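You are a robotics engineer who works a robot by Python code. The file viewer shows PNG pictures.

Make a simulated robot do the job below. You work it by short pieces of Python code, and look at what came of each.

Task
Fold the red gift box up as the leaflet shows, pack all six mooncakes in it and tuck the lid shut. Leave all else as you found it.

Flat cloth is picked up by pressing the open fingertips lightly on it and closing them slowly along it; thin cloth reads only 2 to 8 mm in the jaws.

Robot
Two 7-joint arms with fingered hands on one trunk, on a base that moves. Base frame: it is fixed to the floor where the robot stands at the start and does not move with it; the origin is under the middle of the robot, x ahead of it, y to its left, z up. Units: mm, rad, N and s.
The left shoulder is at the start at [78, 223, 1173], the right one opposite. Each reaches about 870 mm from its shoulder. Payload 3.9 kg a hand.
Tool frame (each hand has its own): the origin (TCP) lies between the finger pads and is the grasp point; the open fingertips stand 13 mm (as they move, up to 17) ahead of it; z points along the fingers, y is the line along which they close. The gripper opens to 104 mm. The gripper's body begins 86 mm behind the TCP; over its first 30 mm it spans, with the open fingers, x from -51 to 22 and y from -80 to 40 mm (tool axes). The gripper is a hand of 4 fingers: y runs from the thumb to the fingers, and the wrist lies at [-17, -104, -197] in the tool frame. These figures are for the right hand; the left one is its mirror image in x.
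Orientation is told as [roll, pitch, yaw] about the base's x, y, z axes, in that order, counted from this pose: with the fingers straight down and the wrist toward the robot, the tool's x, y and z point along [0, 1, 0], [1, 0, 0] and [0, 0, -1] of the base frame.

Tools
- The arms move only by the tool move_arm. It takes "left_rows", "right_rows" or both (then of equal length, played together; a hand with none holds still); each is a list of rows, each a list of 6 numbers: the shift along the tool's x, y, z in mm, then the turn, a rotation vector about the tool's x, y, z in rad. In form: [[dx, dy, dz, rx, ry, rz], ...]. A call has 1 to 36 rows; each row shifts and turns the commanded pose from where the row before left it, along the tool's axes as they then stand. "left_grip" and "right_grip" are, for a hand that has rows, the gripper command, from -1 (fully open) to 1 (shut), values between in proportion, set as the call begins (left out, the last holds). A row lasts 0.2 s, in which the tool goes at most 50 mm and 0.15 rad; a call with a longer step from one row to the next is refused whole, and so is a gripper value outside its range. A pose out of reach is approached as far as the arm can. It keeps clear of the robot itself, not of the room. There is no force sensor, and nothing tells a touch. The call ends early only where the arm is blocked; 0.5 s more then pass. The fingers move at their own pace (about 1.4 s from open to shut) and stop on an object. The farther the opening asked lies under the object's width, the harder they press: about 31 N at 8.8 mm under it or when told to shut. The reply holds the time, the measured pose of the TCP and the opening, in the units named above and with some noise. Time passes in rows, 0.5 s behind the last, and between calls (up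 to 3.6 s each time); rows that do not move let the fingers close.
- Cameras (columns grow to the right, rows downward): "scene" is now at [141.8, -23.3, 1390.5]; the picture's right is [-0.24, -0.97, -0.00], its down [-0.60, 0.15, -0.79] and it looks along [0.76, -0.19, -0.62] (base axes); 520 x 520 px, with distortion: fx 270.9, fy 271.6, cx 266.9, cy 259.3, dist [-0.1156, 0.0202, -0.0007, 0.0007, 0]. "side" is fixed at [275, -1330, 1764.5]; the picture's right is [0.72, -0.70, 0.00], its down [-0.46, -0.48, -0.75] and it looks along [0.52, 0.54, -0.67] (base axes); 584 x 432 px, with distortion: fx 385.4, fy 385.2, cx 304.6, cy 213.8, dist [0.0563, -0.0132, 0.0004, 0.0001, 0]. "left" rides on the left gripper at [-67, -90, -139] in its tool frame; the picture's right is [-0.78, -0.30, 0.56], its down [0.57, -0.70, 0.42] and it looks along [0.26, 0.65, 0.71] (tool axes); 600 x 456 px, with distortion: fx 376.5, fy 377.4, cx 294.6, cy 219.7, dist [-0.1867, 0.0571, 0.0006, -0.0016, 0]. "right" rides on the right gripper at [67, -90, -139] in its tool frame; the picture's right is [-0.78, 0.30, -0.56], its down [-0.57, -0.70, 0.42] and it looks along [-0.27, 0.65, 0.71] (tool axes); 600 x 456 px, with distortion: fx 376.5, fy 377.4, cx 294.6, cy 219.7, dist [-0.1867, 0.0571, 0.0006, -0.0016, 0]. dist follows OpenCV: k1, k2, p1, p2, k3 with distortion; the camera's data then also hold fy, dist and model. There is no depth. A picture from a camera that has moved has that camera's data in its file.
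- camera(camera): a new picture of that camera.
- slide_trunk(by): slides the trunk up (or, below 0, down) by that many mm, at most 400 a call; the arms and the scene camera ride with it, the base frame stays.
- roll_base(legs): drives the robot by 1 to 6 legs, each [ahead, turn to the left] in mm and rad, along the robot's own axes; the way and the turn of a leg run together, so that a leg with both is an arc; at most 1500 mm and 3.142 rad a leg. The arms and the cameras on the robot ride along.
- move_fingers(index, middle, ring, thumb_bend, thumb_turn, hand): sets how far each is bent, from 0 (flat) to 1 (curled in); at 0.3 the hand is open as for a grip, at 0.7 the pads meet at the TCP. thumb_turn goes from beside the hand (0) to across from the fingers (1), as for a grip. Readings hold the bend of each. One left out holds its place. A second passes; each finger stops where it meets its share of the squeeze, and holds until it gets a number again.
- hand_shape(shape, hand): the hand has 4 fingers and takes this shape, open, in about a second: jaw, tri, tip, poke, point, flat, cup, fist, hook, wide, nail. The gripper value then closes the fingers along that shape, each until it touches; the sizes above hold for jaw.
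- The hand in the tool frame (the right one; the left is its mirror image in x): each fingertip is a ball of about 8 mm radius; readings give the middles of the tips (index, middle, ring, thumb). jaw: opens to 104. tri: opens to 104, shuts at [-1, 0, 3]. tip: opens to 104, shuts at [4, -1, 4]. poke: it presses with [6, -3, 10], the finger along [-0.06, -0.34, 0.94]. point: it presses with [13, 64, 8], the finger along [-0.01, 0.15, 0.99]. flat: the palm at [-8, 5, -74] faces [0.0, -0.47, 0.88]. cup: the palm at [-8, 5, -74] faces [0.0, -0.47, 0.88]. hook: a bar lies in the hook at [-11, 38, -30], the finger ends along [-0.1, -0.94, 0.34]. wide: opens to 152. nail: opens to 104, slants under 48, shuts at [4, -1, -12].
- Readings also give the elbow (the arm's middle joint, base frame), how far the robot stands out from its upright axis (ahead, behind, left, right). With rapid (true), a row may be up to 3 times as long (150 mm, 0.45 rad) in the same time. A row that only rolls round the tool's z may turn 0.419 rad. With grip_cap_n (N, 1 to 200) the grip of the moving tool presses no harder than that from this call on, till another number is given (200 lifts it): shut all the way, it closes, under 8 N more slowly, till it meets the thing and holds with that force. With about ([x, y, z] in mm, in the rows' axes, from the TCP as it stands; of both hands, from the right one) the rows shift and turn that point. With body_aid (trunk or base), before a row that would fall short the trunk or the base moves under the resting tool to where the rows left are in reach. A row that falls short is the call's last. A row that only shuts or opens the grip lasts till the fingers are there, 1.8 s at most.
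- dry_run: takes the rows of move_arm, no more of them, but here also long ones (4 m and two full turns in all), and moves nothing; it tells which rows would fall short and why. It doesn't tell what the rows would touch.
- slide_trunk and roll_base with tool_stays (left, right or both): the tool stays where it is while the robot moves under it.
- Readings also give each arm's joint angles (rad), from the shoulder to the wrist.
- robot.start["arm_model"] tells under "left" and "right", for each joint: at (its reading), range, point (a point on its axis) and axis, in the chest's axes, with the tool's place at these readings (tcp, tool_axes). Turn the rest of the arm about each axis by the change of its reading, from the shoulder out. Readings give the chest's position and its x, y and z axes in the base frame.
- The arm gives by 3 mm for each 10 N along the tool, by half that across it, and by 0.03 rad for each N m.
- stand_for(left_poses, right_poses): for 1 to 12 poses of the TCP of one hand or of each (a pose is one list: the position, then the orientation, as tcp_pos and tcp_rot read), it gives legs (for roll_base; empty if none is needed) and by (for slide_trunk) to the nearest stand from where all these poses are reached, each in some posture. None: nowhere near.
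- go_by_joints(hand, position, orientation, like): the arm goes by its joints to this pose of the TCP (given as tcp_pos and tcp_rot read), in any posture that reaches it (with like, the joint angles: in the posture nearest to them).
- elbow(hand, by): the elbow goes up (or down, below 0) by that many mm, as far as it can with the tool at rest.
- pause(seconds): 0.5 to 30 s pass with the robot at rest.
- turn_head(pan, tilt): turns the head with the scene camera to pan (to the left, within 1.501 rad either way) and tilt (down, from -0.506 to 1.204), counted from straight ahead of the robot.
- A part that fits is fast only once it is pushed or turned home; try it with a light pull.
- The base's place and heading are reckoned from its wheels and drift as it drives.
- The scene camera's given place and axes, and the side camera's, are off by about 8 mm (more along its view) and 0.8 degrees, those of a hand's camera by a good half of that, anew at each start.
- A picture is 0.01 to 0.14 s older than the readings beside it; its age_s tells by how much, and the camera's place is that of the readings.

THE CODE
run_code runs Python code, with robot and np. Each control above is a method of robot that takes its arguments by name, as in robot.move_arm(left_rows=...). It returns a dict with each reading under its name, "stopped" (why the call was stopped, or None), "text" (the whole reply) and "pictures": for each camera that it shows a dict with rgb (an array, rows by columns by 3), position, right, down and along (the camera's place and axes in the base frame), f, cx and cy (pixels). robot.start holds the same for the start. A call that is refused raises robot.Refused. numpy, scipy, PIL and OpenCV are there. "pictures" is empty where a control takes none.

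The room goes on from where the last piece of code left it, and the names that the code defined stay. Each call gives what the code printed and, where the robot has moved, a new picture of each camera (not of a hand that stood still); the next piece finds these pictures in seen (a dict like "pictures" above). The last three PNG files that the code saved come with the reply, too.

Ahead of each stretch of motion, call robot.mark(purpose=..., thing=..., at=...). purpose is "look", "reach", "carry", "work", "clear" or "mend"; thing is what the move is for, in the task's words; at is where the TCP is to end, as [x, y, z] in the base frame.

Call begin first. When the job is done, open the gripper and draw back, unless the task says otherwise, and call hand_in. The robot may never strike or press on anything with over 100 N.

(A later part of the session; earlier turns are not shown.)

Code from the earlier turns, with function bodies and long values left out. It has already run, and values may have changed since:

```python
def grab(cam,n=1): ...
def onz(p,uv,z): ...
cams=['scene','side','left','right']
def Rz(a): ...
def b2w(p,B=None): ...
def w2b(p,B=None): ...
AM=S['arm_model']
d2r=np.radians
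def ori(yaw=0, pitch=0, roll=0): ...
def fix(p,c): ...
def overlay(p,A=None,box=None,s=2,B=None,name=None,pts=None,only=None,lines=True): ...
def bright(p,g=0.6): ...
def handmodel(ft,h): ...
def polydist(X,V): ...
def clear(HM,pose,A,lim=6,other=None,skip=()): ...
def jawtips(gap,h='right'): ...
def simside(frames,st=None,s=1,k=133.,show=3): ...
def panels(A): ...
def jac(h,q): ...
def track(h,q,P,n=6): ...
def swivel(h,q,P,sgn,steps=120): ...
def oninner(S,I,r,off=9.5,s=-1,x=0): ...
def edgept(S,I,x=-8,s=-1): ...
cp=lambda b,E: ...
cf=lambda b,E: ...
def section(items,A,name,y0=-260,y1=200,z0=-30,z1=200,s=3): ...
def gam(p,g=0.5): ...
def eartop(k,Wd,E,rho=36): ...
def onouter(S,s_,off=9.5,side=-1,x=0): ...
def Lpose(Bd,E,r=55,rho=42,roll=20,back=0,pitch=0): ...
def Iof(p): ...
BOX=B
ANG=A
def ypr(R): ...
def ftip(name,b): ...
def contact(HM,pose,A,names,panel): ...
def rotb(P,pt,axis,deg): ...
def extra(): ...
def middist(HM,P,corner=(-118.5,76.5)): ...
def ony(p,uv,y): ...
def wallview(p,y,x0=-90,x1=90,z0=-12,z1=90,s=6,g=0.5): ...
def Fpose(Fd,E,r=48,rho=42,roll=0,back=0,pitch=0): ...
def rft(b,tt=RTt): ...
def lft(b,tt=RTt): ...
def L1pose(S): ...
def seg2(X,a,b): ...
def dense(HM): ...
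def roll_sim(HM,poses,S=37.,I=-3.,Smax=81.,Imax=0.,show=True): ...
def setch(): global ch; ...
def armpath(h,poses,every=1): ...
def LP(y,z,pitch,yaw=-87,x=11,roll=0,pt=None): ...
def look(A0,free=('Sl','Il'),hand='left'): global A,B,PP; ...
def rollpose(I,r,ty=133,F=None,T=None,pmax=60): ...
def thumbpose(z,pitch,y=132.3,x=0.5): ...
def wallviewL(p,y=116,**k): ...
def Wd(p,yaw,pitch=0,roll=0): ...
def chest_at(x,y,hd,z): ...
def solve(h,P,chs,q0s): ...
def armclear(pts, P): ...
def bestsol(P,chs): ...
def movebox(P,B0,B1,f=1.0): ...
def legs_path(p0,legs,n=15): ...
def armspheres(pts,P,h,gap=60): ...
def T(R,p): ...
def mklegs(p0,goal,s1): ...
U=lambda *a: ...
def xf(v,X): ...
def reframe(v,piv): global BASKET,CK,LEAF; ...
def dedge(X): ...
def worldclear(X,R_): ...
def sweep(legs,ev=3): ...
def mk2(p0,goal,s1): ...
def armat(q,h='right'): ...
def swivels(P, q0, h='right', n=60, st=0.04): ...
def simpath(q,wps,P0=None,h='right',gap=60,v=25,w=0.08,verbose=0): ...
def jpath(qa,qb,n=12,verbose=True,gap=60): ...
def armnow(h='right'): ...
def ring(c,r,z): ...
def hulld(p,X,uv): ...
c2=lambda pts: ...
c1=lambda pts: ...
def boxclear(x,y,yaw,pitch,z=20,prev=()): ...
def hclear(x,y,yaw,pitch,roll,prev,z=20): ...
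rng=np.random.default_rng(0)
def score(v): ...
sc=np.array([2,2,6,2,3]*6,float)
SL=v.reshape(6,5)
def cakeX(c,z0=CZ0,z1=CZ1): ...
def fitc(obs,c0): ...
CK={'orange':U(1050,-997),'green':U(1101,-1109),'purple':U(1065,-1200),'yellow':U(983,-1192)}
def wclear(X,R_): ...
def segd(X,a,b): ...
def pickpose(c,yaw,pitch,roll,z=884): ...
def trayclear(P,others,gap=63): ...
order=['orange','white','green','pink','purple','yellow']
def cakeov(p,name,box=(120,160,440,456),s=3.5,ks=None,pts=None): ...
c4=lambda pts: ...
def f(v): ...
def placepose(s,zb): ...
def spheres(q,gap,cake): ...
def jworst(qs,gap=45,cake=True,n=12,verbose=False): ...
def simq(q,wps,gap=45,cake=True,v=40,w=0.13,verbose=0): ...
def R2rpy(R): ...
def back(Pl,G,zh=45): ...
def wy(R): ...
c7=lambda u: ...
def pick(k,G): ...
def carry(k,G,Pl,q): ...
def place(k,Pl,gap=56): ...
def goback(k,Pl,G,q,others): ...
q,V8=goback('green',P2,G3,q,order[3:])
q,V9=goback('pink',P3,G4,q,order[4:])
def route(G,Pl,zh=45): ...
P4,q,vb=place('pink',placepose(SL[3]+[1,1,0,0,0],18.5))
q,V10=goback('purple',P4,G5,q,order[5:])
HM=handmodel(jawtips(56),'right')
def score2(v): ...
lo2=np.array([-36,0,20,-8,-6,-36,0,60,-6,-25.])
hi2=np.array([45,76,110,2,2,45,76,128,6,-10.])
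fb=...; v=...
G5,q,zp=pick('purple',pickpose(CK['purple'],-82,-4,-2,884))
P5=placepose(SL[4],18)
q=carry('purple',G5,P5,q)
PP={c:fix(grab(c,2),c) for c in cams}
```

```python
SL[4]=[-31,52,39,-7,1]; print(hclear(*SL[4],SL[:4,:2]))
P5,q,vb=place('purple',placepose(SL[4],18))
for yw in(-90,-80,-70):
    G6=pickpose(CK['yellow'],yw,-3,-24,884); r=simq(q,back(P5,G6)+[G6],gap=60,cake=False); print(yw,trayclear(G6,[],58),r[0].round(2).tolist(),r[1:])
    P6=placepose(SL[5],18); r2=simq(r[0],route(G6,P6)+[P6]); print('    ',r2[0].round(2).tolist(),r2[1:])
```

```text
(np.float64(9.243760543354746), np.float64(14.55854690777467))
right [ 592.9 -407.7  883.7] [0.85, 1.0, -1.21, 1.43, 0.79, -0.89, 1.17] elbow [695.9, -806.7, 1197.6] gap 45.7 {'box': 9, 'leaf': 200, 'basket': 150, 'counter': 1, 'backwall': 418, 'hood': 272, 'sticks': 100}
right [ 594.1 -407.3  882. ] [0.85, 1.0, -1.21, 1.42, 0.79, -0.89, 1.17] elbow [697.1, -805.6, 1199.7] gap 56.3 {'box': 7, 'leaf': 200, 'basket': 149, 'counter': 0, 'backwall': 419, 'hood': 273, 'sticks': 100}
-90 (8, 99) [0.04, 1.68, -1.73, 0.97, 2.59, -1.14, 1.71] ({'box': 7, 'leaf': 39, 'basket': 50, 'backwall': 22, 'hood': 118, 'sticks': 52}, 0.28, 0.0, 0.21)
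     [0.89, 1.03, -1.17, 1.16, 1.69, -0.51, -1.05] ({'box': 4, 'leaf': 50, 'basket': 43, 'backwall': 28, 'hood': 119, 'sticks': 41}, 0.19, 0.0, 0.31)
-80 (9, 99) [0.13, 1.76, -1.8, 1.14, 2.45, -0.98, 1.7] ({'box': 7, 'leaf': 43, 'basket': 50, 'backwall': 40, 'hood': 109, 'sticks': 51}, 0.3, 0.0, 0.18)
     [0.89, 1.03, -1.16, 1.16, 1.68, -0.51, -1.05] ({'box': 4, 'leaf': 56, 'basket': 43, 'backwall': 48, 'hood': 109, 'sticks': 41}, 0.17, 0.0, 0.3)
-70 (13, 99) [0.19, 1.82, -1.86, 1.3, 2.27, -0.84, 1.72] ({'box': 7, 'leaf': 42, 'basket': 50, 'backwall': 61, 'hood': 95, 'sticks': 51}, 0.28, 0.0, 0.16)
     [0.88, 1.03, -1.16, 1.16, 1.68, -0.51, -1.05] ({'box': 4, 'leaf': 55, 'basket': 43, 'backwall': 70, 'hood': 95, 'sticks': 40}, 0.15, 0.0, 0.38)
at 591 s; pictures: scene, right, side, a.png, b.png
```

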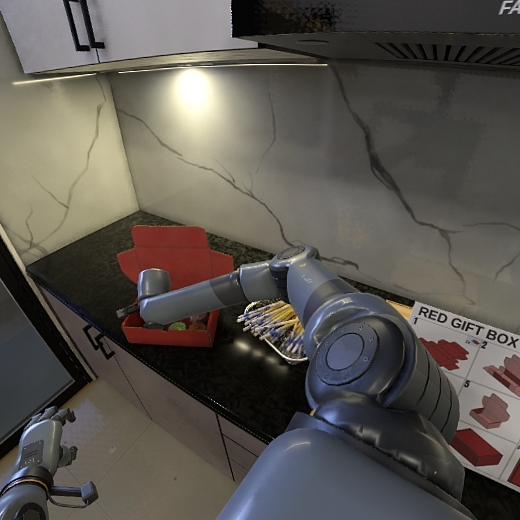

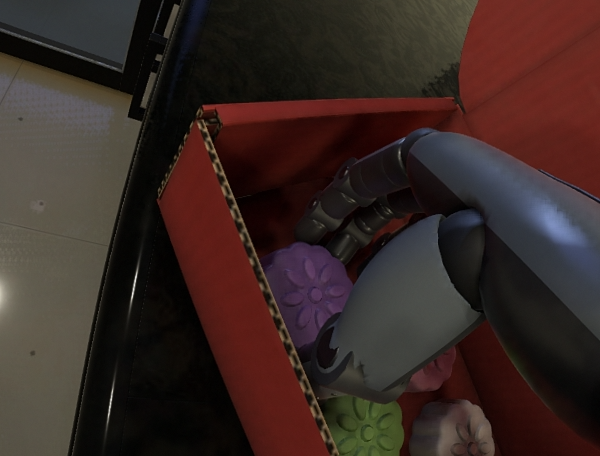

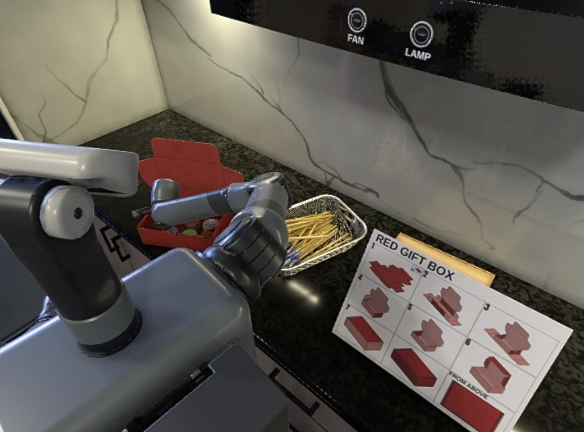

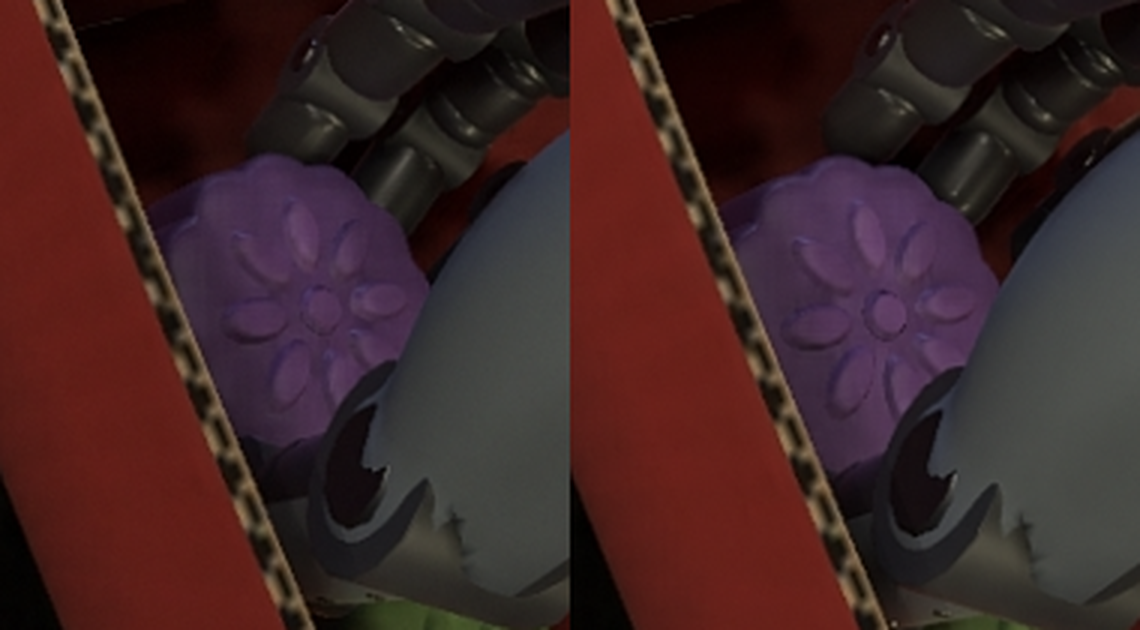

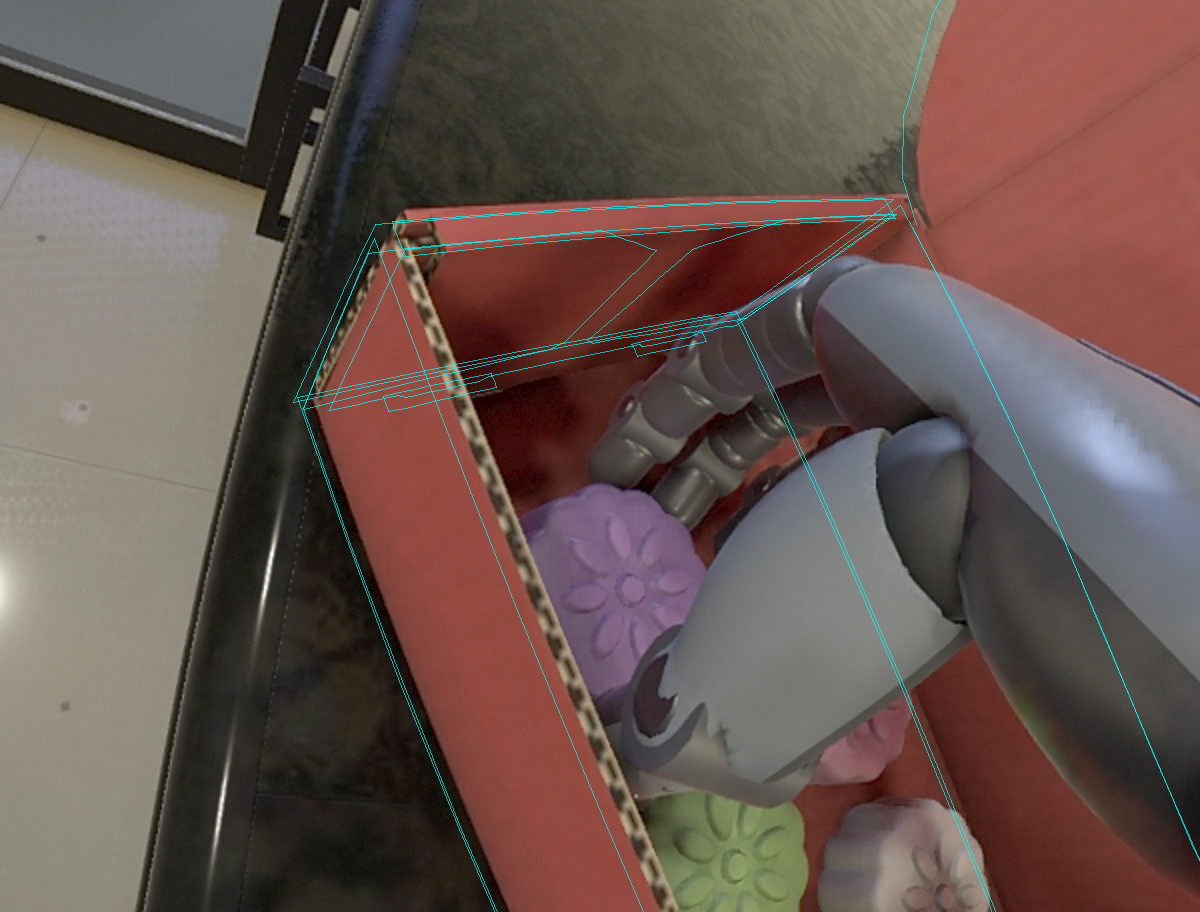

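```python
CK['yellow']=U(983,-1197)
G6=pickpose(CK['yellow'],-76,-3,-24,884); q,V11=goback('yellow',P5,G6,q,[])
```

```text
(11, 99) (array([ 0.1,  1.8, -1.8,  1.2,  2.4, -0.9,  1.7]), {'box': 7, 'leaf': 42, 'basket': 50, 'backwall': 48, 'hood': 104, 'sticks': 51}, 0.29, 0.0, 0.17)
right [  986.2 -1195.2   934.4] [0.09, 1.92, -1.74, 1.3, 2.36, -0.96, 1.68] elbow [769.7, -1011.1, 1358.5] gap 59.1 {'box': 496, 'leaf': 65, 'basket': 174, 'counter': 51, 'backwall': 86, 'hood': 139, 'sticks': 366}
[  984.5 -1196.    932.1]
at 598 s; pictures: scene, right, side, a.png
```

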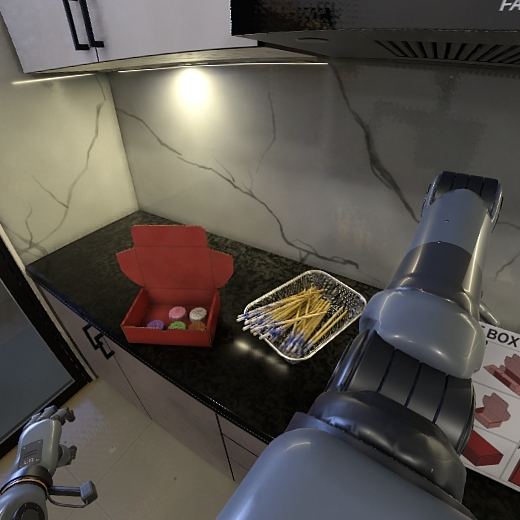

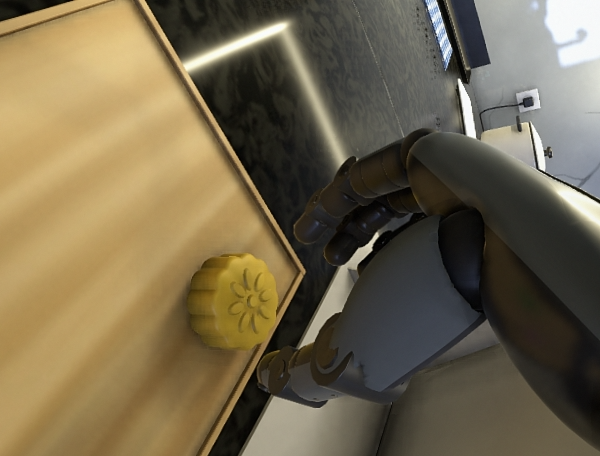

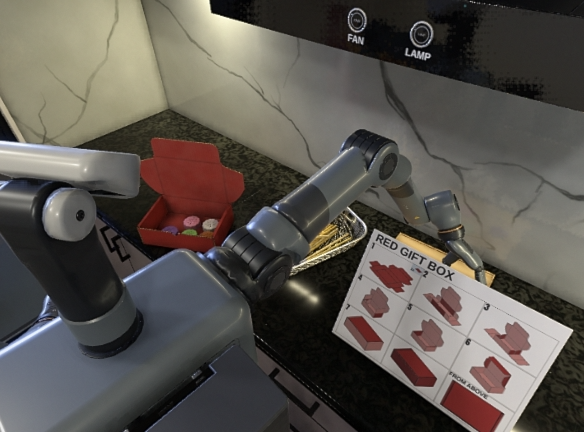

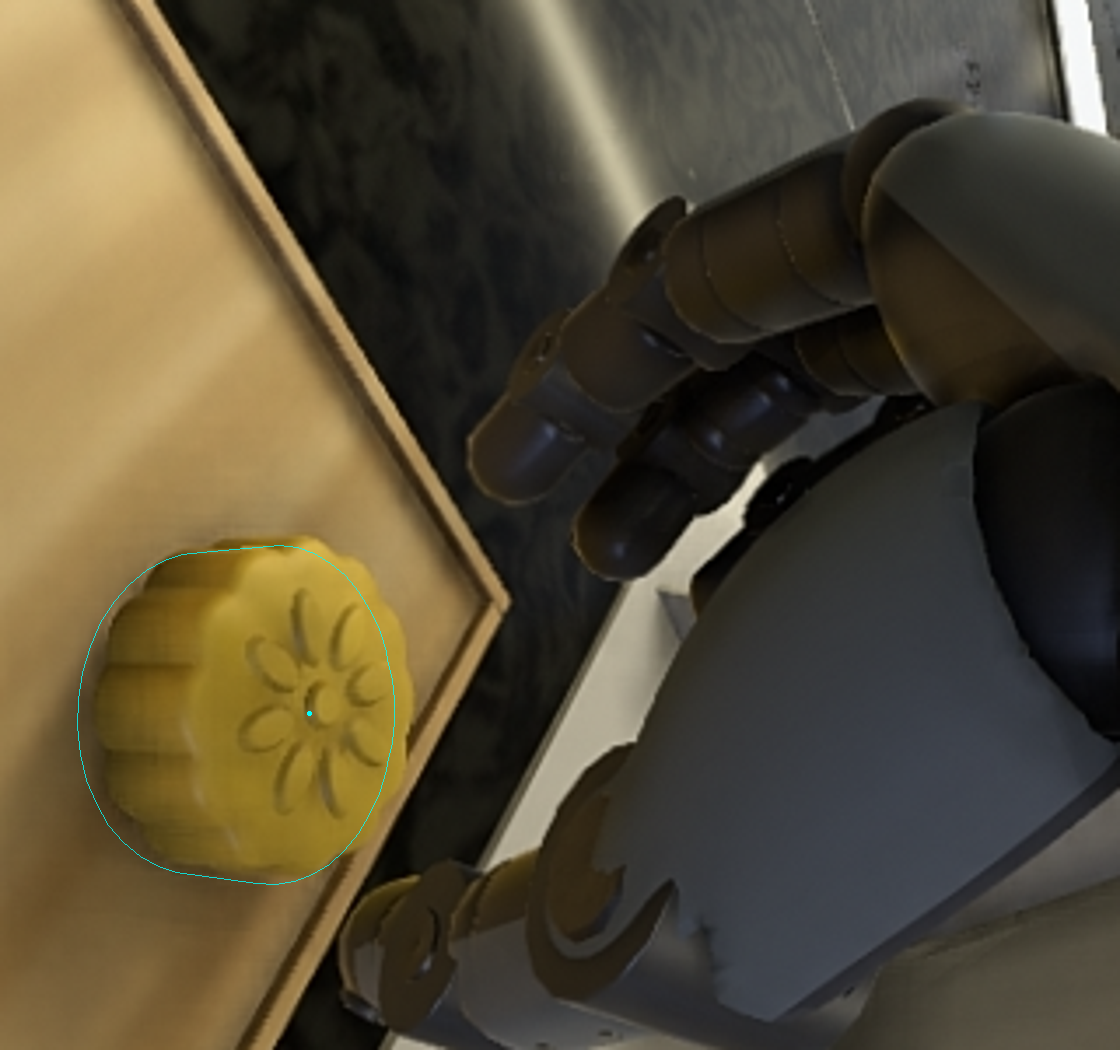

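```python
CK['yellow']=onz(V11,c7((323,703)),897.5)[0,:2]; print(CK['yellow'])
G6,q,zp=pick('yellow',pickpose(CK['yellow'],-76,-3,-24,884))
P6=placepose(SL[5]+[-9,-3,0,0,0],18.5); q=carry('yellow',G6,P6,q)
SL[4,:2]=[-28,49]
PP={c:fix(grab(c,2),c) for c in cams}; overlay(bright(PP['right']),s=2,name='a.png',pts=b2w(np.c_[SL[:,:2],[29]*6]))
```

```text
[  983.4 -1199.1]
right [  984.1 -1197.3   887.7] [0.06, 1.79, -1.73, 1.21, 2.37, -0.93, 1.7] elbow [780.8, -1011.4, 1317.2] gap 59.1 {'box': 479, 'leaf': 43, 'basket': 157, 'counter': 5, 'backwall': 88, 'hood': 177, 'sticks': 342}
right [  983.9 -1197.6   887.6] [0.06, 1.79, -1.73, 1.21, 2.37, -0.93, 1.7] elbow [780.8, -1011.4, 1317.2] gap 45.8 {'box': 479, 'leaf': 43, 'basket': 158, 'counter': 5, 'backwall': 88, 'hood': 177, 'sticks': 342}
[[10.6, 30.9, 4.5], [-10.5, 32.1, 4.3], [-31.9, 26.9, -0.1], [-1.1, -31.1, 2.7]]
(array([ 0.8,  1.1, -1.1,  1.2,  1.6, -0.5, -1. ]), {'box': 13, 'leaf': 58, 'basket': 43, 'backwall': 56, 'hood': 102, 'sticks': 41}, 0.16, 0.0, 0.35)
right [ 653.8 -378.5  975.7] [0.89, 1.22, -1.04, 1.44, 1.56, -0.65, -0.84] elbow [728.5, -826.7, 1244.7] gap 44.7 {'box': 22, 'leaf': 182, 'basket': 133, 'counter': 92, 'backwall': 385, 'hood': 243, 'sticks': 108}
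[ 654.9 -377.3  978.6]
at 611 s; pictures: scene, right, side, a.png
```

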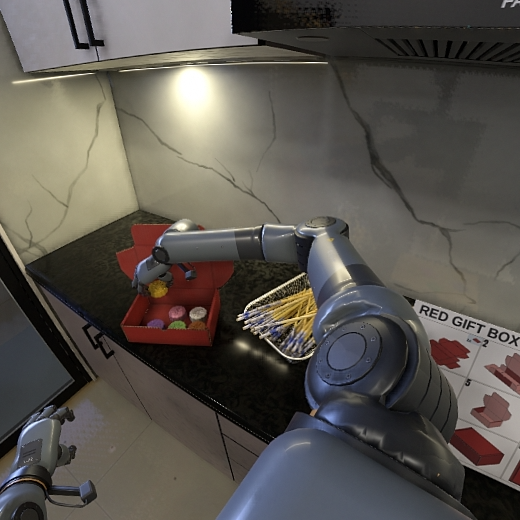

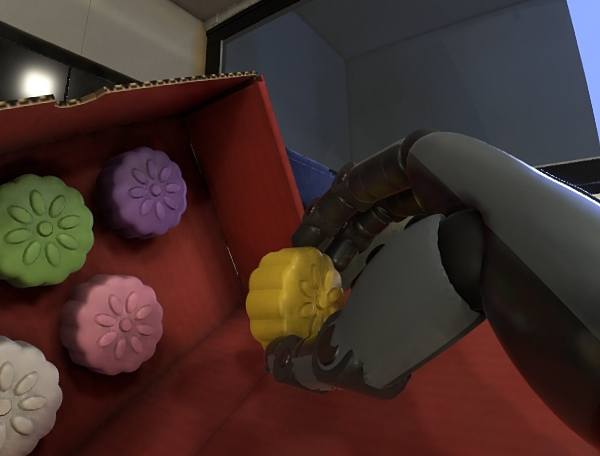

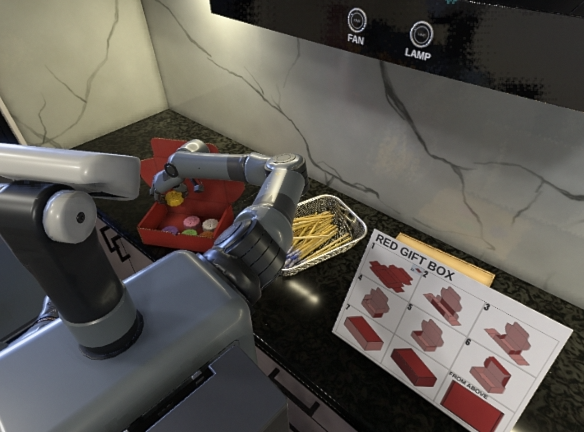

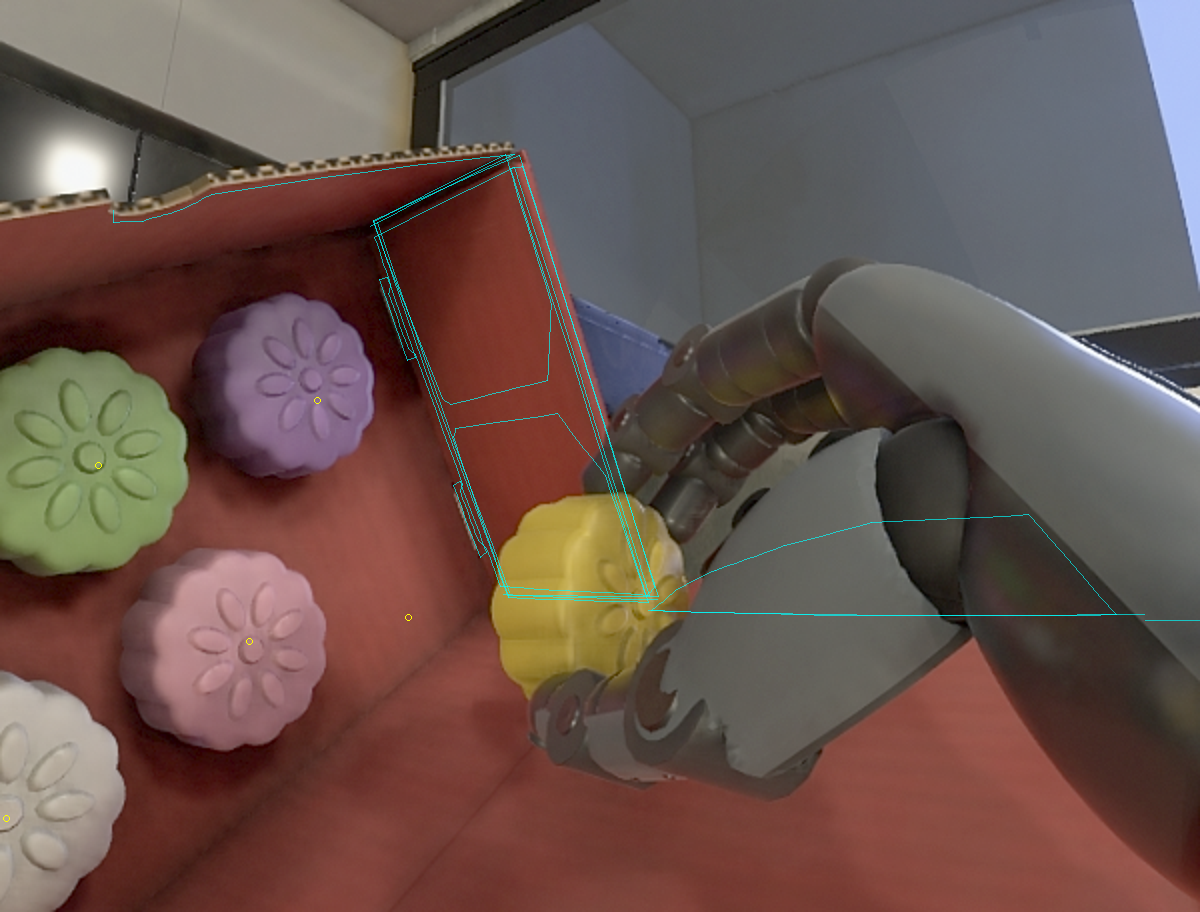

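```python
BOX['c']=BOX['c']+Rz(BOX['th'])@U(-1.5,0,0)
pr=PP['right']; SL[3,:2]=w2b(onz(pr,U(125,325),892)[0])[:2]; SL[4,:2]=w2b(onz(pr,U(155.5,189.5),892)[0])[:2]; print(SL[3:5,:2])
best=max(((min(np.array(hclear(x,y,yw,pt,-25,SL[:5,:2]))-[1,0]),x,y,yw,pt) for x in(38,40,42,44) for y in(48,50,52,54,56) for yw in(108,112,116,120,124) for pt in(-5,-3,0,2) if np.hypot(x-SL[3,0],y-SL[3,1])>54.5)); print(best)
s6=U(*best[1:],-25); print(hclear(*s6,SL[:5,:2]))
P6,q,vb=place('yellow',placepose(s6,18.5),gap=54)
```

```text
[[ 25.4  -1.3]
 [-32.7  49.2]]
(np.float64(1.8830865814113356), 44, 50, 116, -5)
(np.float64(4.456850410364524), np.float64(1.8830865814113356))
right [ 659.  -370.3  883.7] [0.84, 1.01, -1.05, 1.18, 1.58, -0.6, -1.06] elbow [698.3, -807.0, 1197.6] gap 44.7 {'box': 10, 'leaf': 198, 'basket': 76, 'counter': 0, 'backwall': 398, 'hood': 276, 'sticks': 82}
right [ 659.1 -370.4  883.5] [0.84, 1.01, -1.05, 1.18, 1.58, -0.6, -1.06] elbow [698.3, -807.0, 1197.6] gap 53.3 {'box': 8, 'leaf': 198, 'basket': 76, 'counter': 0, 'backwall': 397, 'hood': 276, 'sticks': 82}
at 614 s; pictures: scene, right, side, a.png, b.png
```

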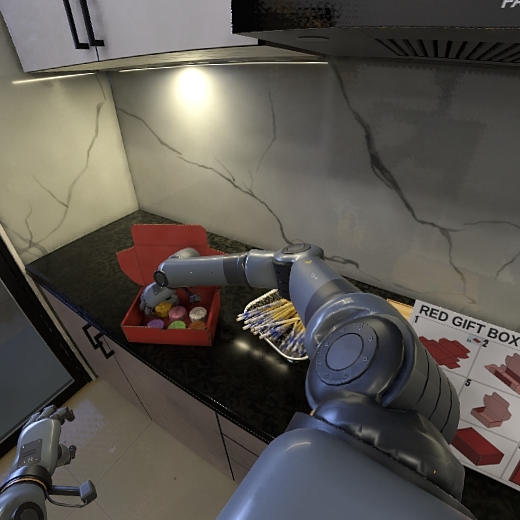

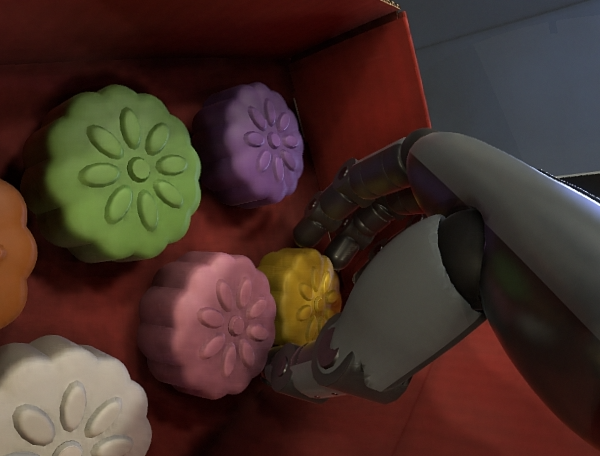

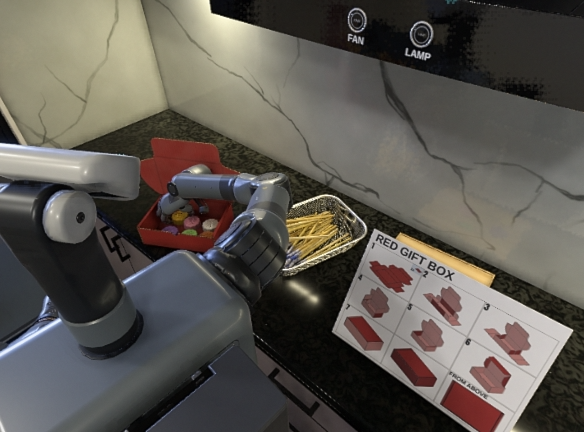

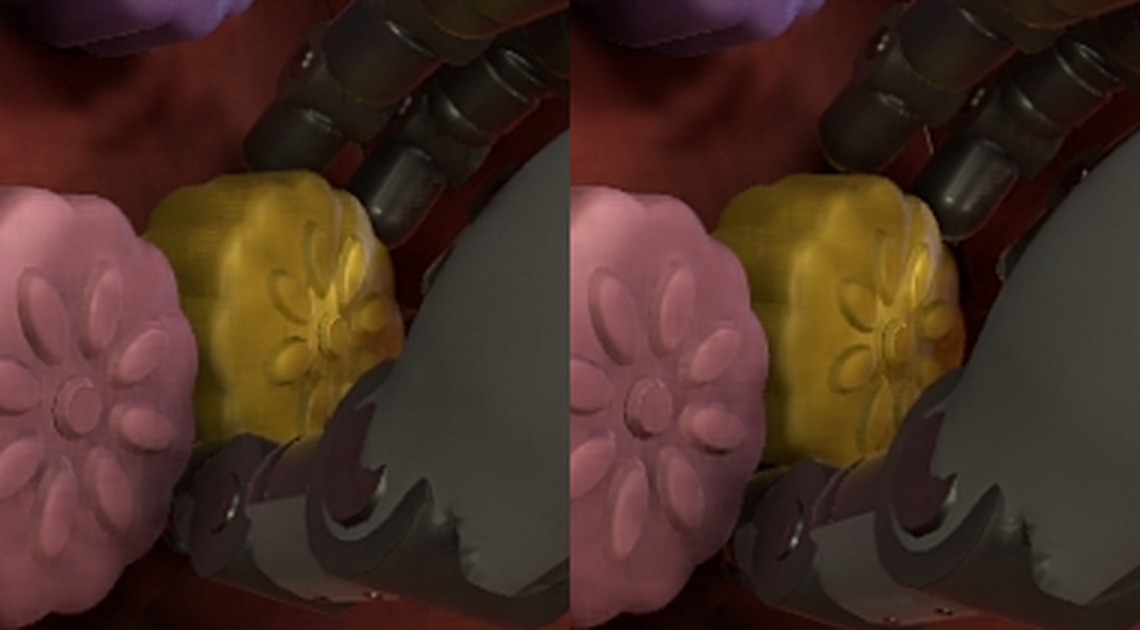

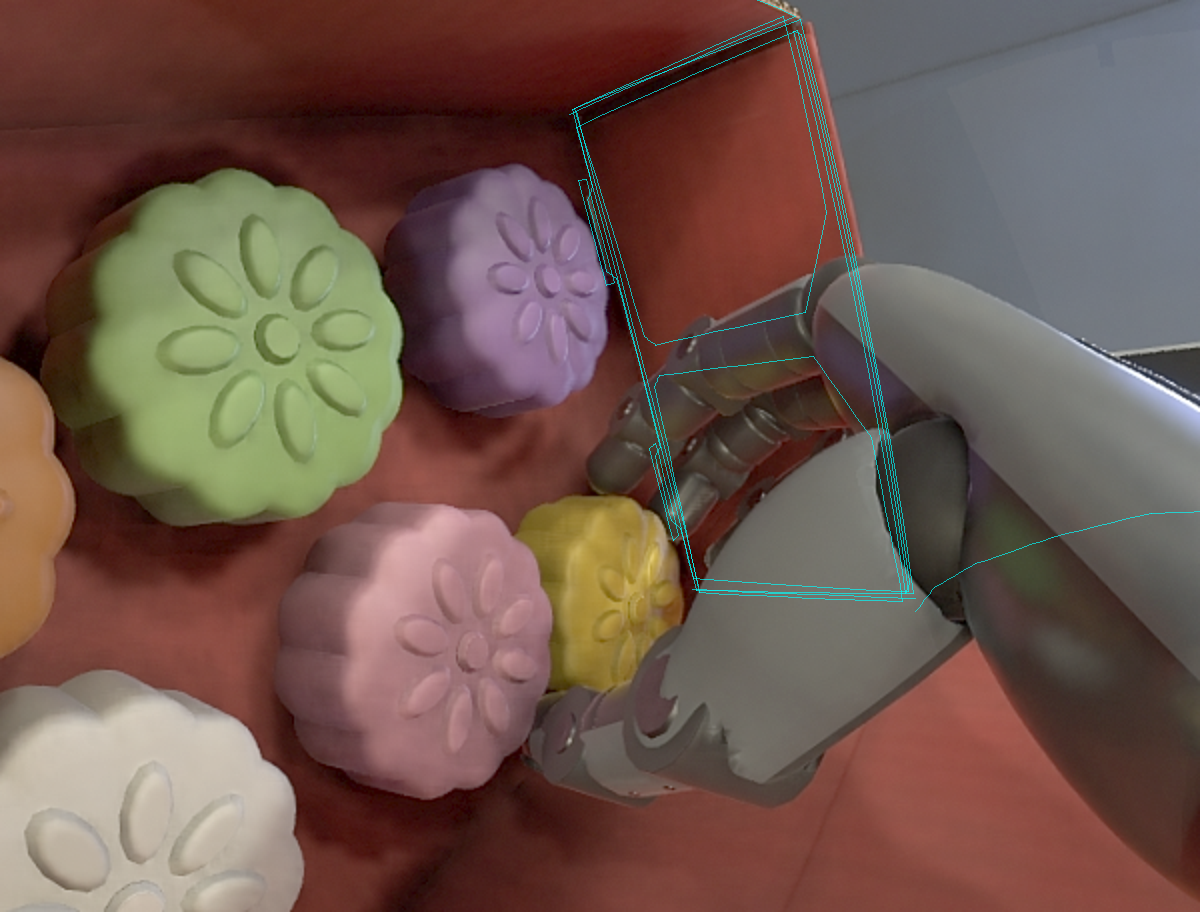

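```python
for k in('L','T','Dl','Il','Sl','F','B'): print(k,panels(ANG)[k].round(1).tolist())
```

```text
L [[80.4, -113.0, 73.2], [83.9, -113.0, 227.7], [83.9, 113.0, 227.7], [80.4, 113.0, 73.2]]
T [[83.9, -110.0, 227.7], [85.0, -109.5, 277.6], [85.3, -104.0, 290.6], [85.4, -91.0, 296.6], [85.4, 91.0, 296.6], [85.3, 104.0, 290.6], [85.0, 109.5, 277.6], [83.9, 110.0, 227.7]]
Dl [[80.4, 113.0, 74.7], [80.5, 127.0, 77.7], [80.7, 142.0, 87.7], [81.2, 160.0, 109.7], [81.9, 176.5, 139.7], [83.2, 176.5, 196.7], [83.7, 113.0, 220.7]]
Il [[-76.5, 118.1, 72.2], [-73.3, 118.1, 2.2], [-55.0, 118.1, 2.2], [-52.0, 118.1, -0.6], [-30.0, 118.1, -0.6], [-27.0, 118.1, 2.2], [27.0, 118.1, 2.2], [30.0, 118.1, -0.6], [52.0, 118.1, -0.6], [55.0, 118.1, 2.2], [73.3, 118.1, 2.2], [77.0, 118.1, 72.2]]
Sl [[-80.0, 123.2, -0.8], [-80.0, 123.2, 72.2], [80.5, 123.2, 72.2], [80.5, 123.2, -0.8]]
F [[-78.2, -121.0, -0.8], [-78.2, 121.0, -0.8], [-80.7, 121.0, 71.7], [-80.7, 11.0, 71.7], [-80.5, 7.8, 63.9], [-80.3, 0.0, 60.7], [-80.5, -7.8, 63.9], [-80.7, -11.0, 71.7], [-80.7, -121.0, 71.7]]
B [[78.7, -120.5, -0.8], [80.4, -120.5, 73.2], [80.4, 120.5, 73.2], [78.7, 120.5, -0.8]]
at 614 s; pictures: none, as the robot has not moved
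```

```python
HG=U(80.4,0,73.2)
def lidf(th):
    t=d2r(th); return U(-np.sin(t),0,np.cos(t)),U(-np.cos(t),0,-np.sin(t))
def Wb(p,R): return b2w(p),Rz(BOX['th'])@R
def angs(th,T_=0,Dl=0,Dr=None): return {**ANG,'L':th+90-ANG['B'],'T':T_,'Dl':Dl,'Dr':Dl if Dr is None else Dr}
def flappose(h,th,ph,gam=0,gap=3,u=116,d=40,beta=35,off=0):
    # (u,d): where the point between index and middle tip lies over the flap's outer face
    s=1 if h=='left' else -1; eu,n=lidf(th); Y=U(0,s,0); p_=d2r(ph)
    f=Y*np.cos(p_)+n*np.sin(p_); o=-n*np.cos(p_)+Y*np.sin(p_); z=-(f*np.cos(d2r(beta))+eu*np.sin(d2r(beta))); g=d2r(gam)
    z2=z*np.cos(g)-o*np.sin(g); y2=o*np.cos(g)+z*np.sin(g); R=np.c_[np.cross(y2,z2),y2,z2]
    tip=HG+Y*113+eu*u+f*d+o*(9.5+off); return Wb(tip-R@U(0,8+gap/2,4),R)
def tuckpose(th,ph,gam=0,gap=3,s=45,y=-10,off=0,roll=0):
    eu,n=lidf(th); t,m=lidf(th+ph); o=-m; g=d2r(gam); z=-t*np.cos(d2r(roll))+U(0,1,0)*np.sin(d2r(roll))
    z2=z*np.cos(g)-o*np.sin(g); y2=o*np.cos(g)+z*np.sin(g); R=np.c_[np.cross(y2,z2),y2,z2]
    tip=HG+eu*154.5+U(0,y,0)+t*s+o*(9.5+off); return Wb(tip-R@U(0,8+gap/2,4),R)
HMj=lambda g,h:handmodel(jawtips(g,h),h)
print(angs(40,55,100)); print(panels(angs(40,55,100))['Dr'].round())
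for beta in(25,40):
  for th,ph,gam,gap,d in((-2,0,0,35,42),(-7,30,0,3,42),(-7,50,0,3,42),(-7,60,0,3,42),(-7,75,22,50,39),(-7,102,45,50,35),(20,102,45,50,35),(45,100,45,50,35),(55,98,45,50,35)):
    A=angs(th,55,ph); Pl_,Pr_=[flappose(h,th,ph,gam,gap,d=d,beta=beta,off=16 if gap==35 else 0) for h in('left','right')]
    X=Pr_[0]+HMj(gap,'right')[1]@Pr_[1].T; c=wclear(X,HMj(gap,'right')[2])
    print(beta,th,ph,'wrist',w2b(Pr_[0]+Pr_[1]@U(-17,-104,-197)).round(),'|',clear(HMj(gap,'right'),Pr_,A,lim=8,other=(HMj(gap,'left'),Pl_)),'| sticks',c['sticks'],'basket',c['basket'])
```

```text
{'F': 88, 'B': 88.7, 'L': 41.3, 'EBl': 89, 'EBr': 89, 'EFl': 89, 'EFr': 89, 'TR': 0, 'Sl': 90, 'Il': 180, 'Sr': 90, 'Ir': 180, 'T': 55, 'Dl': 100, 'Dr': 100}
[[  80. -112.   74.]
 [  68. -110.   68.]
 [  50. -107.   66.]
 [  22. -104.   71.]
 [  -9. -101.   84.]
 [ -46. -101.  128.]
 [ -14. -112.  186.]]
25 -2 0 wrist [ -17. -344.  262.] |  | sticks 97 basket 96
25 -7 30 wrist [-101. -261.  282.] | indextip/Dr 0, ringtip/Dr 0, middletip/Dr 0, thumbtip/Dr 1, index/Dr 6 | sticks 81 basket 91
25 -7 50 wrist [-139. -182.  287.] | indextip/Dr 0, middletip/Dr 1, ringtip/Dr 1, thumbtip/Dr 1, index/Dr 6 | sticks 70 basket 88
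25 -7 60 wrist [-147. -139.  288.] | indextip/Dr 1, middletip/Dr 1, ringtip/Dr 1, thumbtip/Dr 1, index/Dr 6 | sticks 70 basket 88
25 -7 75 wrist [-157. -140.  305.] | indextip/Dr -1, middletip/Dr -1, ringtip/Dr 1, index/Dr 7 | sticks 72 basket 89
25 -7 102 wrist [-158. -113.  306.] | middletip/Dr -2, indextip/Dr -2, ringtip/Dr 1 | sticks 74 basket 92
25 20 102 wrist [-237. -113.  172.] | middletip/Dr -2, indextip/Dr -2, ringtip/Dr 1 | sticks 13 basket 42
25 45 100 wrist [-249. -122.   29.] | wrist/counter -6, indextip/Dr -2, middletip/Dr -2, ringtip/Dr 1 | sticks 9 basket 19
25 55 98 wrist [-236. -131.  -27.] | wrist/counter -46, ring_w/counter -23, ringtip/Sr -2, middletip/Dr -2, indextip/Dr -2, ring/Rr -1, ringtip/Rr -1, ring/Sr -1, ringtip/Ir -1, palm/counter 0, ringtip/Dr 1, thumb/F 2, thumbtip/F 2, ring/Ir 3, ring/EFr 5, ringtip/EFr 5 | sticks 29 basket 13
40 -2 0 wrist [ -15. -320.  309.] |  | sticks 103 basket 116
40 -7 30 wrist [ -83. -240.  327.] | indextip/Dr 0, middletip/Dr 0, ringtip/Dr 0, thumbtip/Dr 1, index/Dr 6 | sticks 89 basket 99
40 -7 50 wrist [-115. -166.  331.] | indextip/Dr 0, middletip/Dr 1, ringtip/Dr 1, thumbtip/Dr 1, index/Dr 6 | sticks 81 basket 96
40 -7 60 wrist [-121. -126.  332.] | indextip/Dr 1, middletip/Dr 1, ringtip/Dr 1, thumbtip/Dr 1, index/Dr 6 | sticks 80 basket 96
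40 -7 75 wrist [-122. -132.  356.] | indextip/Dr -1, middletip/Dr -1, ringtip/Dr 1, index/Dr 7 | sticks 82 basket 98
40 -7 102 wrist [-122. -119.  357.] | middletip/Dr -2, indextip/Dr -2, ringtip/Dr 1 | sticks 87 basket 99
40 20 102 wrist [-229. -119.  234.] | middletip/Dr -2, indextip/Dr -2, ringtip/Dr 1 | sticks 21 basket 51
40 45 100 wrist [-267. -127.   88.] | indextip/Dr -2, middletip/Dr -2, ringtip/Dr 1 | sticks 2 basket 22
40 55 98 wrist [-264. -135.   28.] | wrist/counter -5, ringtip/Sr -4, ringtip/Rr -4, ring/Rr -4, ring/Sr -3, ringtip/Ir -3, middletip/Dr -2, indextip/Dr -2, ringtip/EFr -0, ringtip/Dr 1, ring/EFr 1, ring/Ir 1 | sticks 18 basket 15
at 614 s; pictures: none, as the robot has not moved
```

```python
for th,ph,gam,gap,d,beta,u in((-7,102,45,50,36,35,114),(15,102,45,50,36,45,114),(30,100,45,50,36,53,114),(45,98,45,50,36,62,114),(45,98,45,50,36,70,114),(50,98,45,50,36,66,114),(50,98,55,50,36,66,114)):
  for T_ in(50,65):
    A=angs(th,T_,ph); Pl_,Pr_=[flappose(h,th,ph,gam,gap,u=u,d=d,beta=beta,off=1.5) for h in('left','right')]
    X=Pr_[0]+HMj(gap,'right')[1]@Pr_[1].T; c=wclear(X,HMj(gap,'right')[2])
    print(beta,th,T_,'wrist',w2b(Pr_[0]+Pr_[1]@U(-17,-104,-197)).round(),ypr(Pr_[1]),'|',clear(HMj(gap,'right'),Pr_,A,lim=14,other=(HMj(gap,'left'),Pl_)),'| sticks',c['sticks'],'basket',c['basket'])
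print()
for th,ph,gam,gap in((-2,0,0,35),(-4,40,0,3),(-6,75,0,3),(-6,95,20,45),(-6,118,40,45)):
    P=tuckpose(th,ph,gam,gap,off=16 if gap==35 else 0); print(th,ph,w2b(P[0]+P[1]@U(-17,-104,-197)).round(),clear(HMj(gap,'right'),P,angs(th,ph),lim=14))
```

```text
35 -7 50 wrist [-137. -118.  339.] [-65.7 -27.   56.7] | middletip/Dr -0, indextip/Dr -0, ringtip/Dr 3, index/Dr 12 | sticks 81 basket 94
35 -7 65 wrist [-137. -118.  339.] [-65.7 -27.   56.7] | middletip/Dr -0, indextip/Dr -0, ringtip/Dr 3, index/Dr 12 | sticks 81 basket 94
45 15 50 wrist [-206. -123.  277.] [-60.  -23.2  69.7] | middletip/Dr -0, indextip/Dr -0, ringtip/Dr 3, index/Dr 12 | sticks 36 basket 59
45 15 65 wrist [-206. -123.  277.] [-60.  -23.2  69.7] | middletip/Dr -0, indextip/Dr -0, ringtip/Dr 3, index/Dr 12, thumb/T 13 | sticks 36 basket 59
53 30 50 wrist [-240. -135.  228.] [-55.  -19.9  76.6] | middletip/Dr -0, indextip/Dr -0, ringtip/Dr 3, index/Dr 12 | sticks 6 basket 37
53 30 65 wrist [-240. -135.  228.] [-55.  -19.9  76.6] | middletip/Dr -0, indextip/Dr -0, ringtip/Dr 3, thumb/T 4, thenar/T 6, thumbtip/T 9, index/Dr 12 | sticks 6 basket 37
62 45 50 wrist [-264. -146.  178.] [-51.  -16.2  81.7] | middletip/Dr -0, indextip/Dr -0, ringtip/Dr 3, thenar/T 8, thumb/T 9, index/Dr 12 | sticks -4 basket 24
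62 45 65 wrist [-264. -146.  178.] [-51.  -16.2  81.7] | thumb/T -6, middletip/Dr -0, indextip/Dr -0, thenar/T 0, thumbtip/T 1, ringtip/Dr 3, index/Dr 12 | sticks -4 basket 24
70 45 50 wrist [-254. -150.  209.] [-52.2 -21.7  75.6] | thenar/T -3, thumb/T -2, middletip/Dr -0, indextip/Dr -0, ringtip/Dr 3, thumbtip/T 9, index/Dr 12 | sticks -4 basket 26
70 45 65 wrist [-254. -150.  209.] [-52.2 -21.7  75.6] | thumb/T -11, thumbtip/T -6, thenar/T -1, middletip/Dr -0, indextip/Dr -0, ringtip/Dr 3, index/Dr 12 | sticks -4 basket 26
66 50 50 wrist [-269. -148.  164.] [-50.3 -15.8  82.7] | middletip/Dr -0, indextip/Dr -0, thenar/T 2, ringtip/Dr 3, thumb/T 3, ringtip/Sr 5, ring/Sr 5, ringtip/Ir 5, ringtip/Rr 5, ring/Rr 6, ring/Ir 8, ringtip/EFr 9, ring/EFr 10, index/Dr 12, thumbtip/T 12 | sticks 0 basket 19
66 50 65 wrist [-269. -148.  164.] [-50.3 -15.8  82.7] | thumb/T -9, thumbtip/T -3, thenar/T -1, middletip/Dr -0, indextip/Dr -0, ringtip/Dr 3, ringtip/Sr 5, ring/Sr 5, ringtip/Ir 5, ringtip/Rr 5, ring/Rr 6, ring/Ir 8, ringtip/EFr 9, ring/EFr 10, index/Dr 12 | sticks 0 basket 19
66 50 50 wrist [-261. -189.  156.] [-39.9 -16.8  85.7] | middletip/Dr -1, indextip/Dr -1, ringtip/Dr 3, ringtip/Sr 4, ring/Sr 5, ringtip/Ir 5, ringtip/Rr 5, ring/Rr 5, thumb/T 7, ring/Ir 8, ringtip/EFr 8, ring/EFr 9, thenar/T 10, thumbtip/T 11, index/Dr 13 | sticks -9 basket 14
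66 50 65 wrist [-261. -189.  156.] [-39.9 -16.8  85.7] | thumb/T -7, thumbtip/T -5, middletip/Dr -1, indextip/Dr -1, ringtip/Dr 3, ringtip/Sr 4, ring/Sr 5, ringtip/Ir 5, ringtip/Rr 5, ring/Rr 5, thenar/T 7, ring/Ir 8, ringtip/EFr 8, ring/EFr 9, index/Dr 13 | sticks -9 basket 14

-2 0 [-10. -27. 477.] 
-4 40 [-138.  -27.  365.] indextip/T 0, ringtip/T 0, middletip/T 0, thumbtip/T 1, index/T 6, thumb/T 11, ring/T 11, middle/T 14
-6 75 [-170.  -27.  218.] thumbtip/T 1, indextip/T 1, middletip/T 1, ringtip/T 1, index/T 6, thumb/T 10, ring/T 11, middle/T 14
-6 95 [-184.  -27.  184.] indextip/T -1, middletip/T -0, ringtip/T 1, index/T 7, ring/T 12, middle/T 14
-6 118 [-181.  -27.  153.] indextip/T -1, middletip/T -1, ringtip/T 1, index/T 10
at 614 s; pictures: none, as the robot has not moved
```

```python
STK=np.array([[711,-633,955],[724,-628,956],[699,-716,955],[693,-675,988],[705,-660,980],[700,-690,980],[760,-680,965],[720,-780,965.]])
def stk(X,R_): return (np.linalg.norm(X[:,None]-STK[None],axis=2)-R_[:,None]-12).min()
out=[]
for gap in(20,30,45):
  n_,C,Rr=HMj(gap,'right'); nt=np.array([not(n.endswith('tip') and n!='thumbtip') and n not in('index','middle','ring') for n in n_])
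  for gam in(45,60,75,90):
    for beta in(35,45,55,65):
      P=flappose('right',42,98,gam,gap,u=112,d=42-gam*0.14,beta=beta,off=1.5); Xw=P[0]+C@P[1].T; X=w2b(Xw); Pn=panels(angs(42,60,98))
      dT=(polydist(X,Pn['T'])-Rr).min(); dD=(polydist(X,Pn['Dr'])-Rr)[nt].min(); dS=min((polydist(X,Pn[k])-Rr).min() for k in('Rr','Sr','F'))
      out.append((round(min(dT+5,dD+3,dS,stk(Xw,Rr)-10)),gap,gam,beta,round(dT),round(dD),round(dS),round(stk(Xw,Rr)),w2b(P[0]+P[1]@U(-17,-104,-197)).round().tolist()))
for o in sorted(out,reverse=True)[:14]: print(o)
```

```text
(13, 45, 45, 55, 8, 30, 18, 23, [-261.0, -145.0, 165.0])
(9, 45, 45, 45, 21, 28, 17, 19, [-263.0, -140.0, 124.0])
(7, 45, 45, 35, 33, 25, 16, 17, [-259.0, -137.0, 83.0])
(7, 30, 45, 55, 10, 16, 18, 17, [-256.0, -150.0, 163.0])
(6, 20, 45, 65, 3, 7, 21, 16, [-244.0, -159.0, 201.0])
(4, 30, 45, 65, -1, 16, 20, 20, [-247.0, -155.0, 203.0])
(3, 30, 45, 45, 22, 15, 17, 13, [-259.0, -146.0, 123.0])
(3, 20, 45, 55, 12, 6, 19, 13, [-253.0, -154.0, 162.0])
(1, 45, 45, 65, -4, 30, 20, 26, [-251.0, -149.0, 205.0])
(1, 30, 45, 35, 34, 12, 17, 11, [-254.0, -143.0, 83.0])
(0, 45, 60, 65, 1, 28, 20, 10, [-237.0, -210.0, 193.0])
(-1, 20, 45, 45, 23, 6, 18, 9, [-255.0, -150.0, 123.0])
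(-3, 20, 45, 35, 34, 4, 18, 7, [-251.0, -147.0, 83.0])
(-5, 45, 60, 55, 12, 27, 19, 5, [-246.0, -206.0, 156.0])
at 614 s; pictures: none, as the robot has not moved
```

```python
def flapseq(h):
    S_=[flappose(h,-2,0,0,35,u=114,d=95,beta=35,off=16),flappose(h,-2,0,0,35,u=114,d=42,beta=35,off=16)]
    S_+=[flappose(h,-2-5*min(1,p/25),p,0,3,u=114,d=42,beta=35) for p in range(8,57,8)]
    S_+=[flappose(h,-7,p,p-56,45,u=114,d=42-0.14*(p-56),beta=35,off=1*(p-56)/46) for p in(64,72,80,88,95,102)]
    S_+=[flappose(h,t,102-4*(t+7)/49,46,45,u=114,d=35.6,beta=35+15*(t+7)/49,off=1.2) for t in(0,7,14,21,28,35,42)]
    return S_
def tuckseq(y=-10):
    S_=[tuckpose(-2,0,0,35,s=100,off=16,y=y),tuckpose(-2,0,0,35,off=16,y=y)]+[tuckpose(-2-3*p/72,p,y=y) for p in range(8,73,8)]
    return S_+[tuckpose(-5,p,(p-72)*0.9,45,s=45-0.14*(p-72)*0.9,y=y) for p in(80,88,96,104,112)]
def cornerpose(th,ph,gap=50,s=40,lift=0,y=-5,toff=0,yaw=0):
    # thumb on the tuck's outer face at s, fingertips 'lift' above the lid's top
    eu,n=lidf(th); t,m=lidf(th+ph); tip=HG+eu*154.5+U(0,y,0)+t*s-m*(9.5+toff); L_=gap+16.5
    hgt=(9.5+lift)-(tip-HG)@(-n); yv=-n*hgt/L_-eu*np.sqrt(1-(hgt/L_)**2); z=np.cross(U(0,1,0),yv); R=np.c_[U(0,1,0),yv,z]
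    return Wb(tip-R@U(0,-(8.5+gap/2),3.3),R)
def lidpose(th,gap=70,u=118,pitch=30,y=-5,lift=0):
    eu,n=lidf(th); R=ori(0,pitch,0); return Wb(HG+eu*u+U(0,y,0)-n*(9.5+lift)-R@U(0,8+gap/2,4),R)
def cornerseq():
    return [cornerpose(42,52,lift=25,toff=25),cornerpose(42,52,lift=2)]+[cornerpose(42+(p-52)/56*8,p,lift=1) for p in(66,80,94,108)]+[cornerpose(t,108) for t in(56,62,68,73)]+[lidpose(80,pitch=36),lidpose(90,pitch=28)]
for P in cornerseq(): print(w2b(P[0]).round(),ypr(P[1]))
SEED={'right':[[-0.367,0.876,0.754,2.084,1.557,-1.515,-0.599],[0.84,1.01,-1.05,1.18,1.58,-0.6,-1.06],[0.5,0.5,0,1.5,0,-1,0],[0.6,0.9,-0.4,1.6,0.8,-0.9,1.5],[0.5,0.6,0,1.5,-1,-1,1]]}
print(AM['left']['range'],AM['left']['at'],AM['right']['at'])
```

```text
[-32.  -5. 220.] [-0.  -5.7 -0. ]
[-30.  -5. 190.] [  0. -14.   0.]
[-34.  -5. 180.] [ 0.  -5.5 -0. ]
[-35.  -5. 169.] [-0.   2.5 -0. ]
[-34.  -5. 159.] [-0.   8.2  0. ]
[-29.  -5. 148.] [-0.  10.7  0. ]
[-36.  -5. 136.] [ 0.  15.4 -0. ]
[-42.  -5. 123.] [-0.  21.4 -0. ]
[-47.  -5. 110.] [-0.  27.4 -0. ]
[-50.  -5.  99.] [ 0.  32.4  0. ]
[-71.  -5.  81.] [-0. 36. -0.]
[-77.  -5.  66.] [-0. 28.  0.]
[[-1.15192, 2.96706], [-0.40143, 2.56563], [-2.56563, 2.56563], [0.03491, 2.51327], [-2.86234, 2.86234], [-2.00713, 2.00713], [-3.00197, 3.00197]] [0.41644, -0.13334, -0.51452, 2.14798, -0.31032, -2.00277, 0.46356] [-0.6161, 1.38736, 0.54315, 2.34904, 1.12626, -1.05261, 0.58887]
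at 614 s; pictures: none, as the robot has not moved
```

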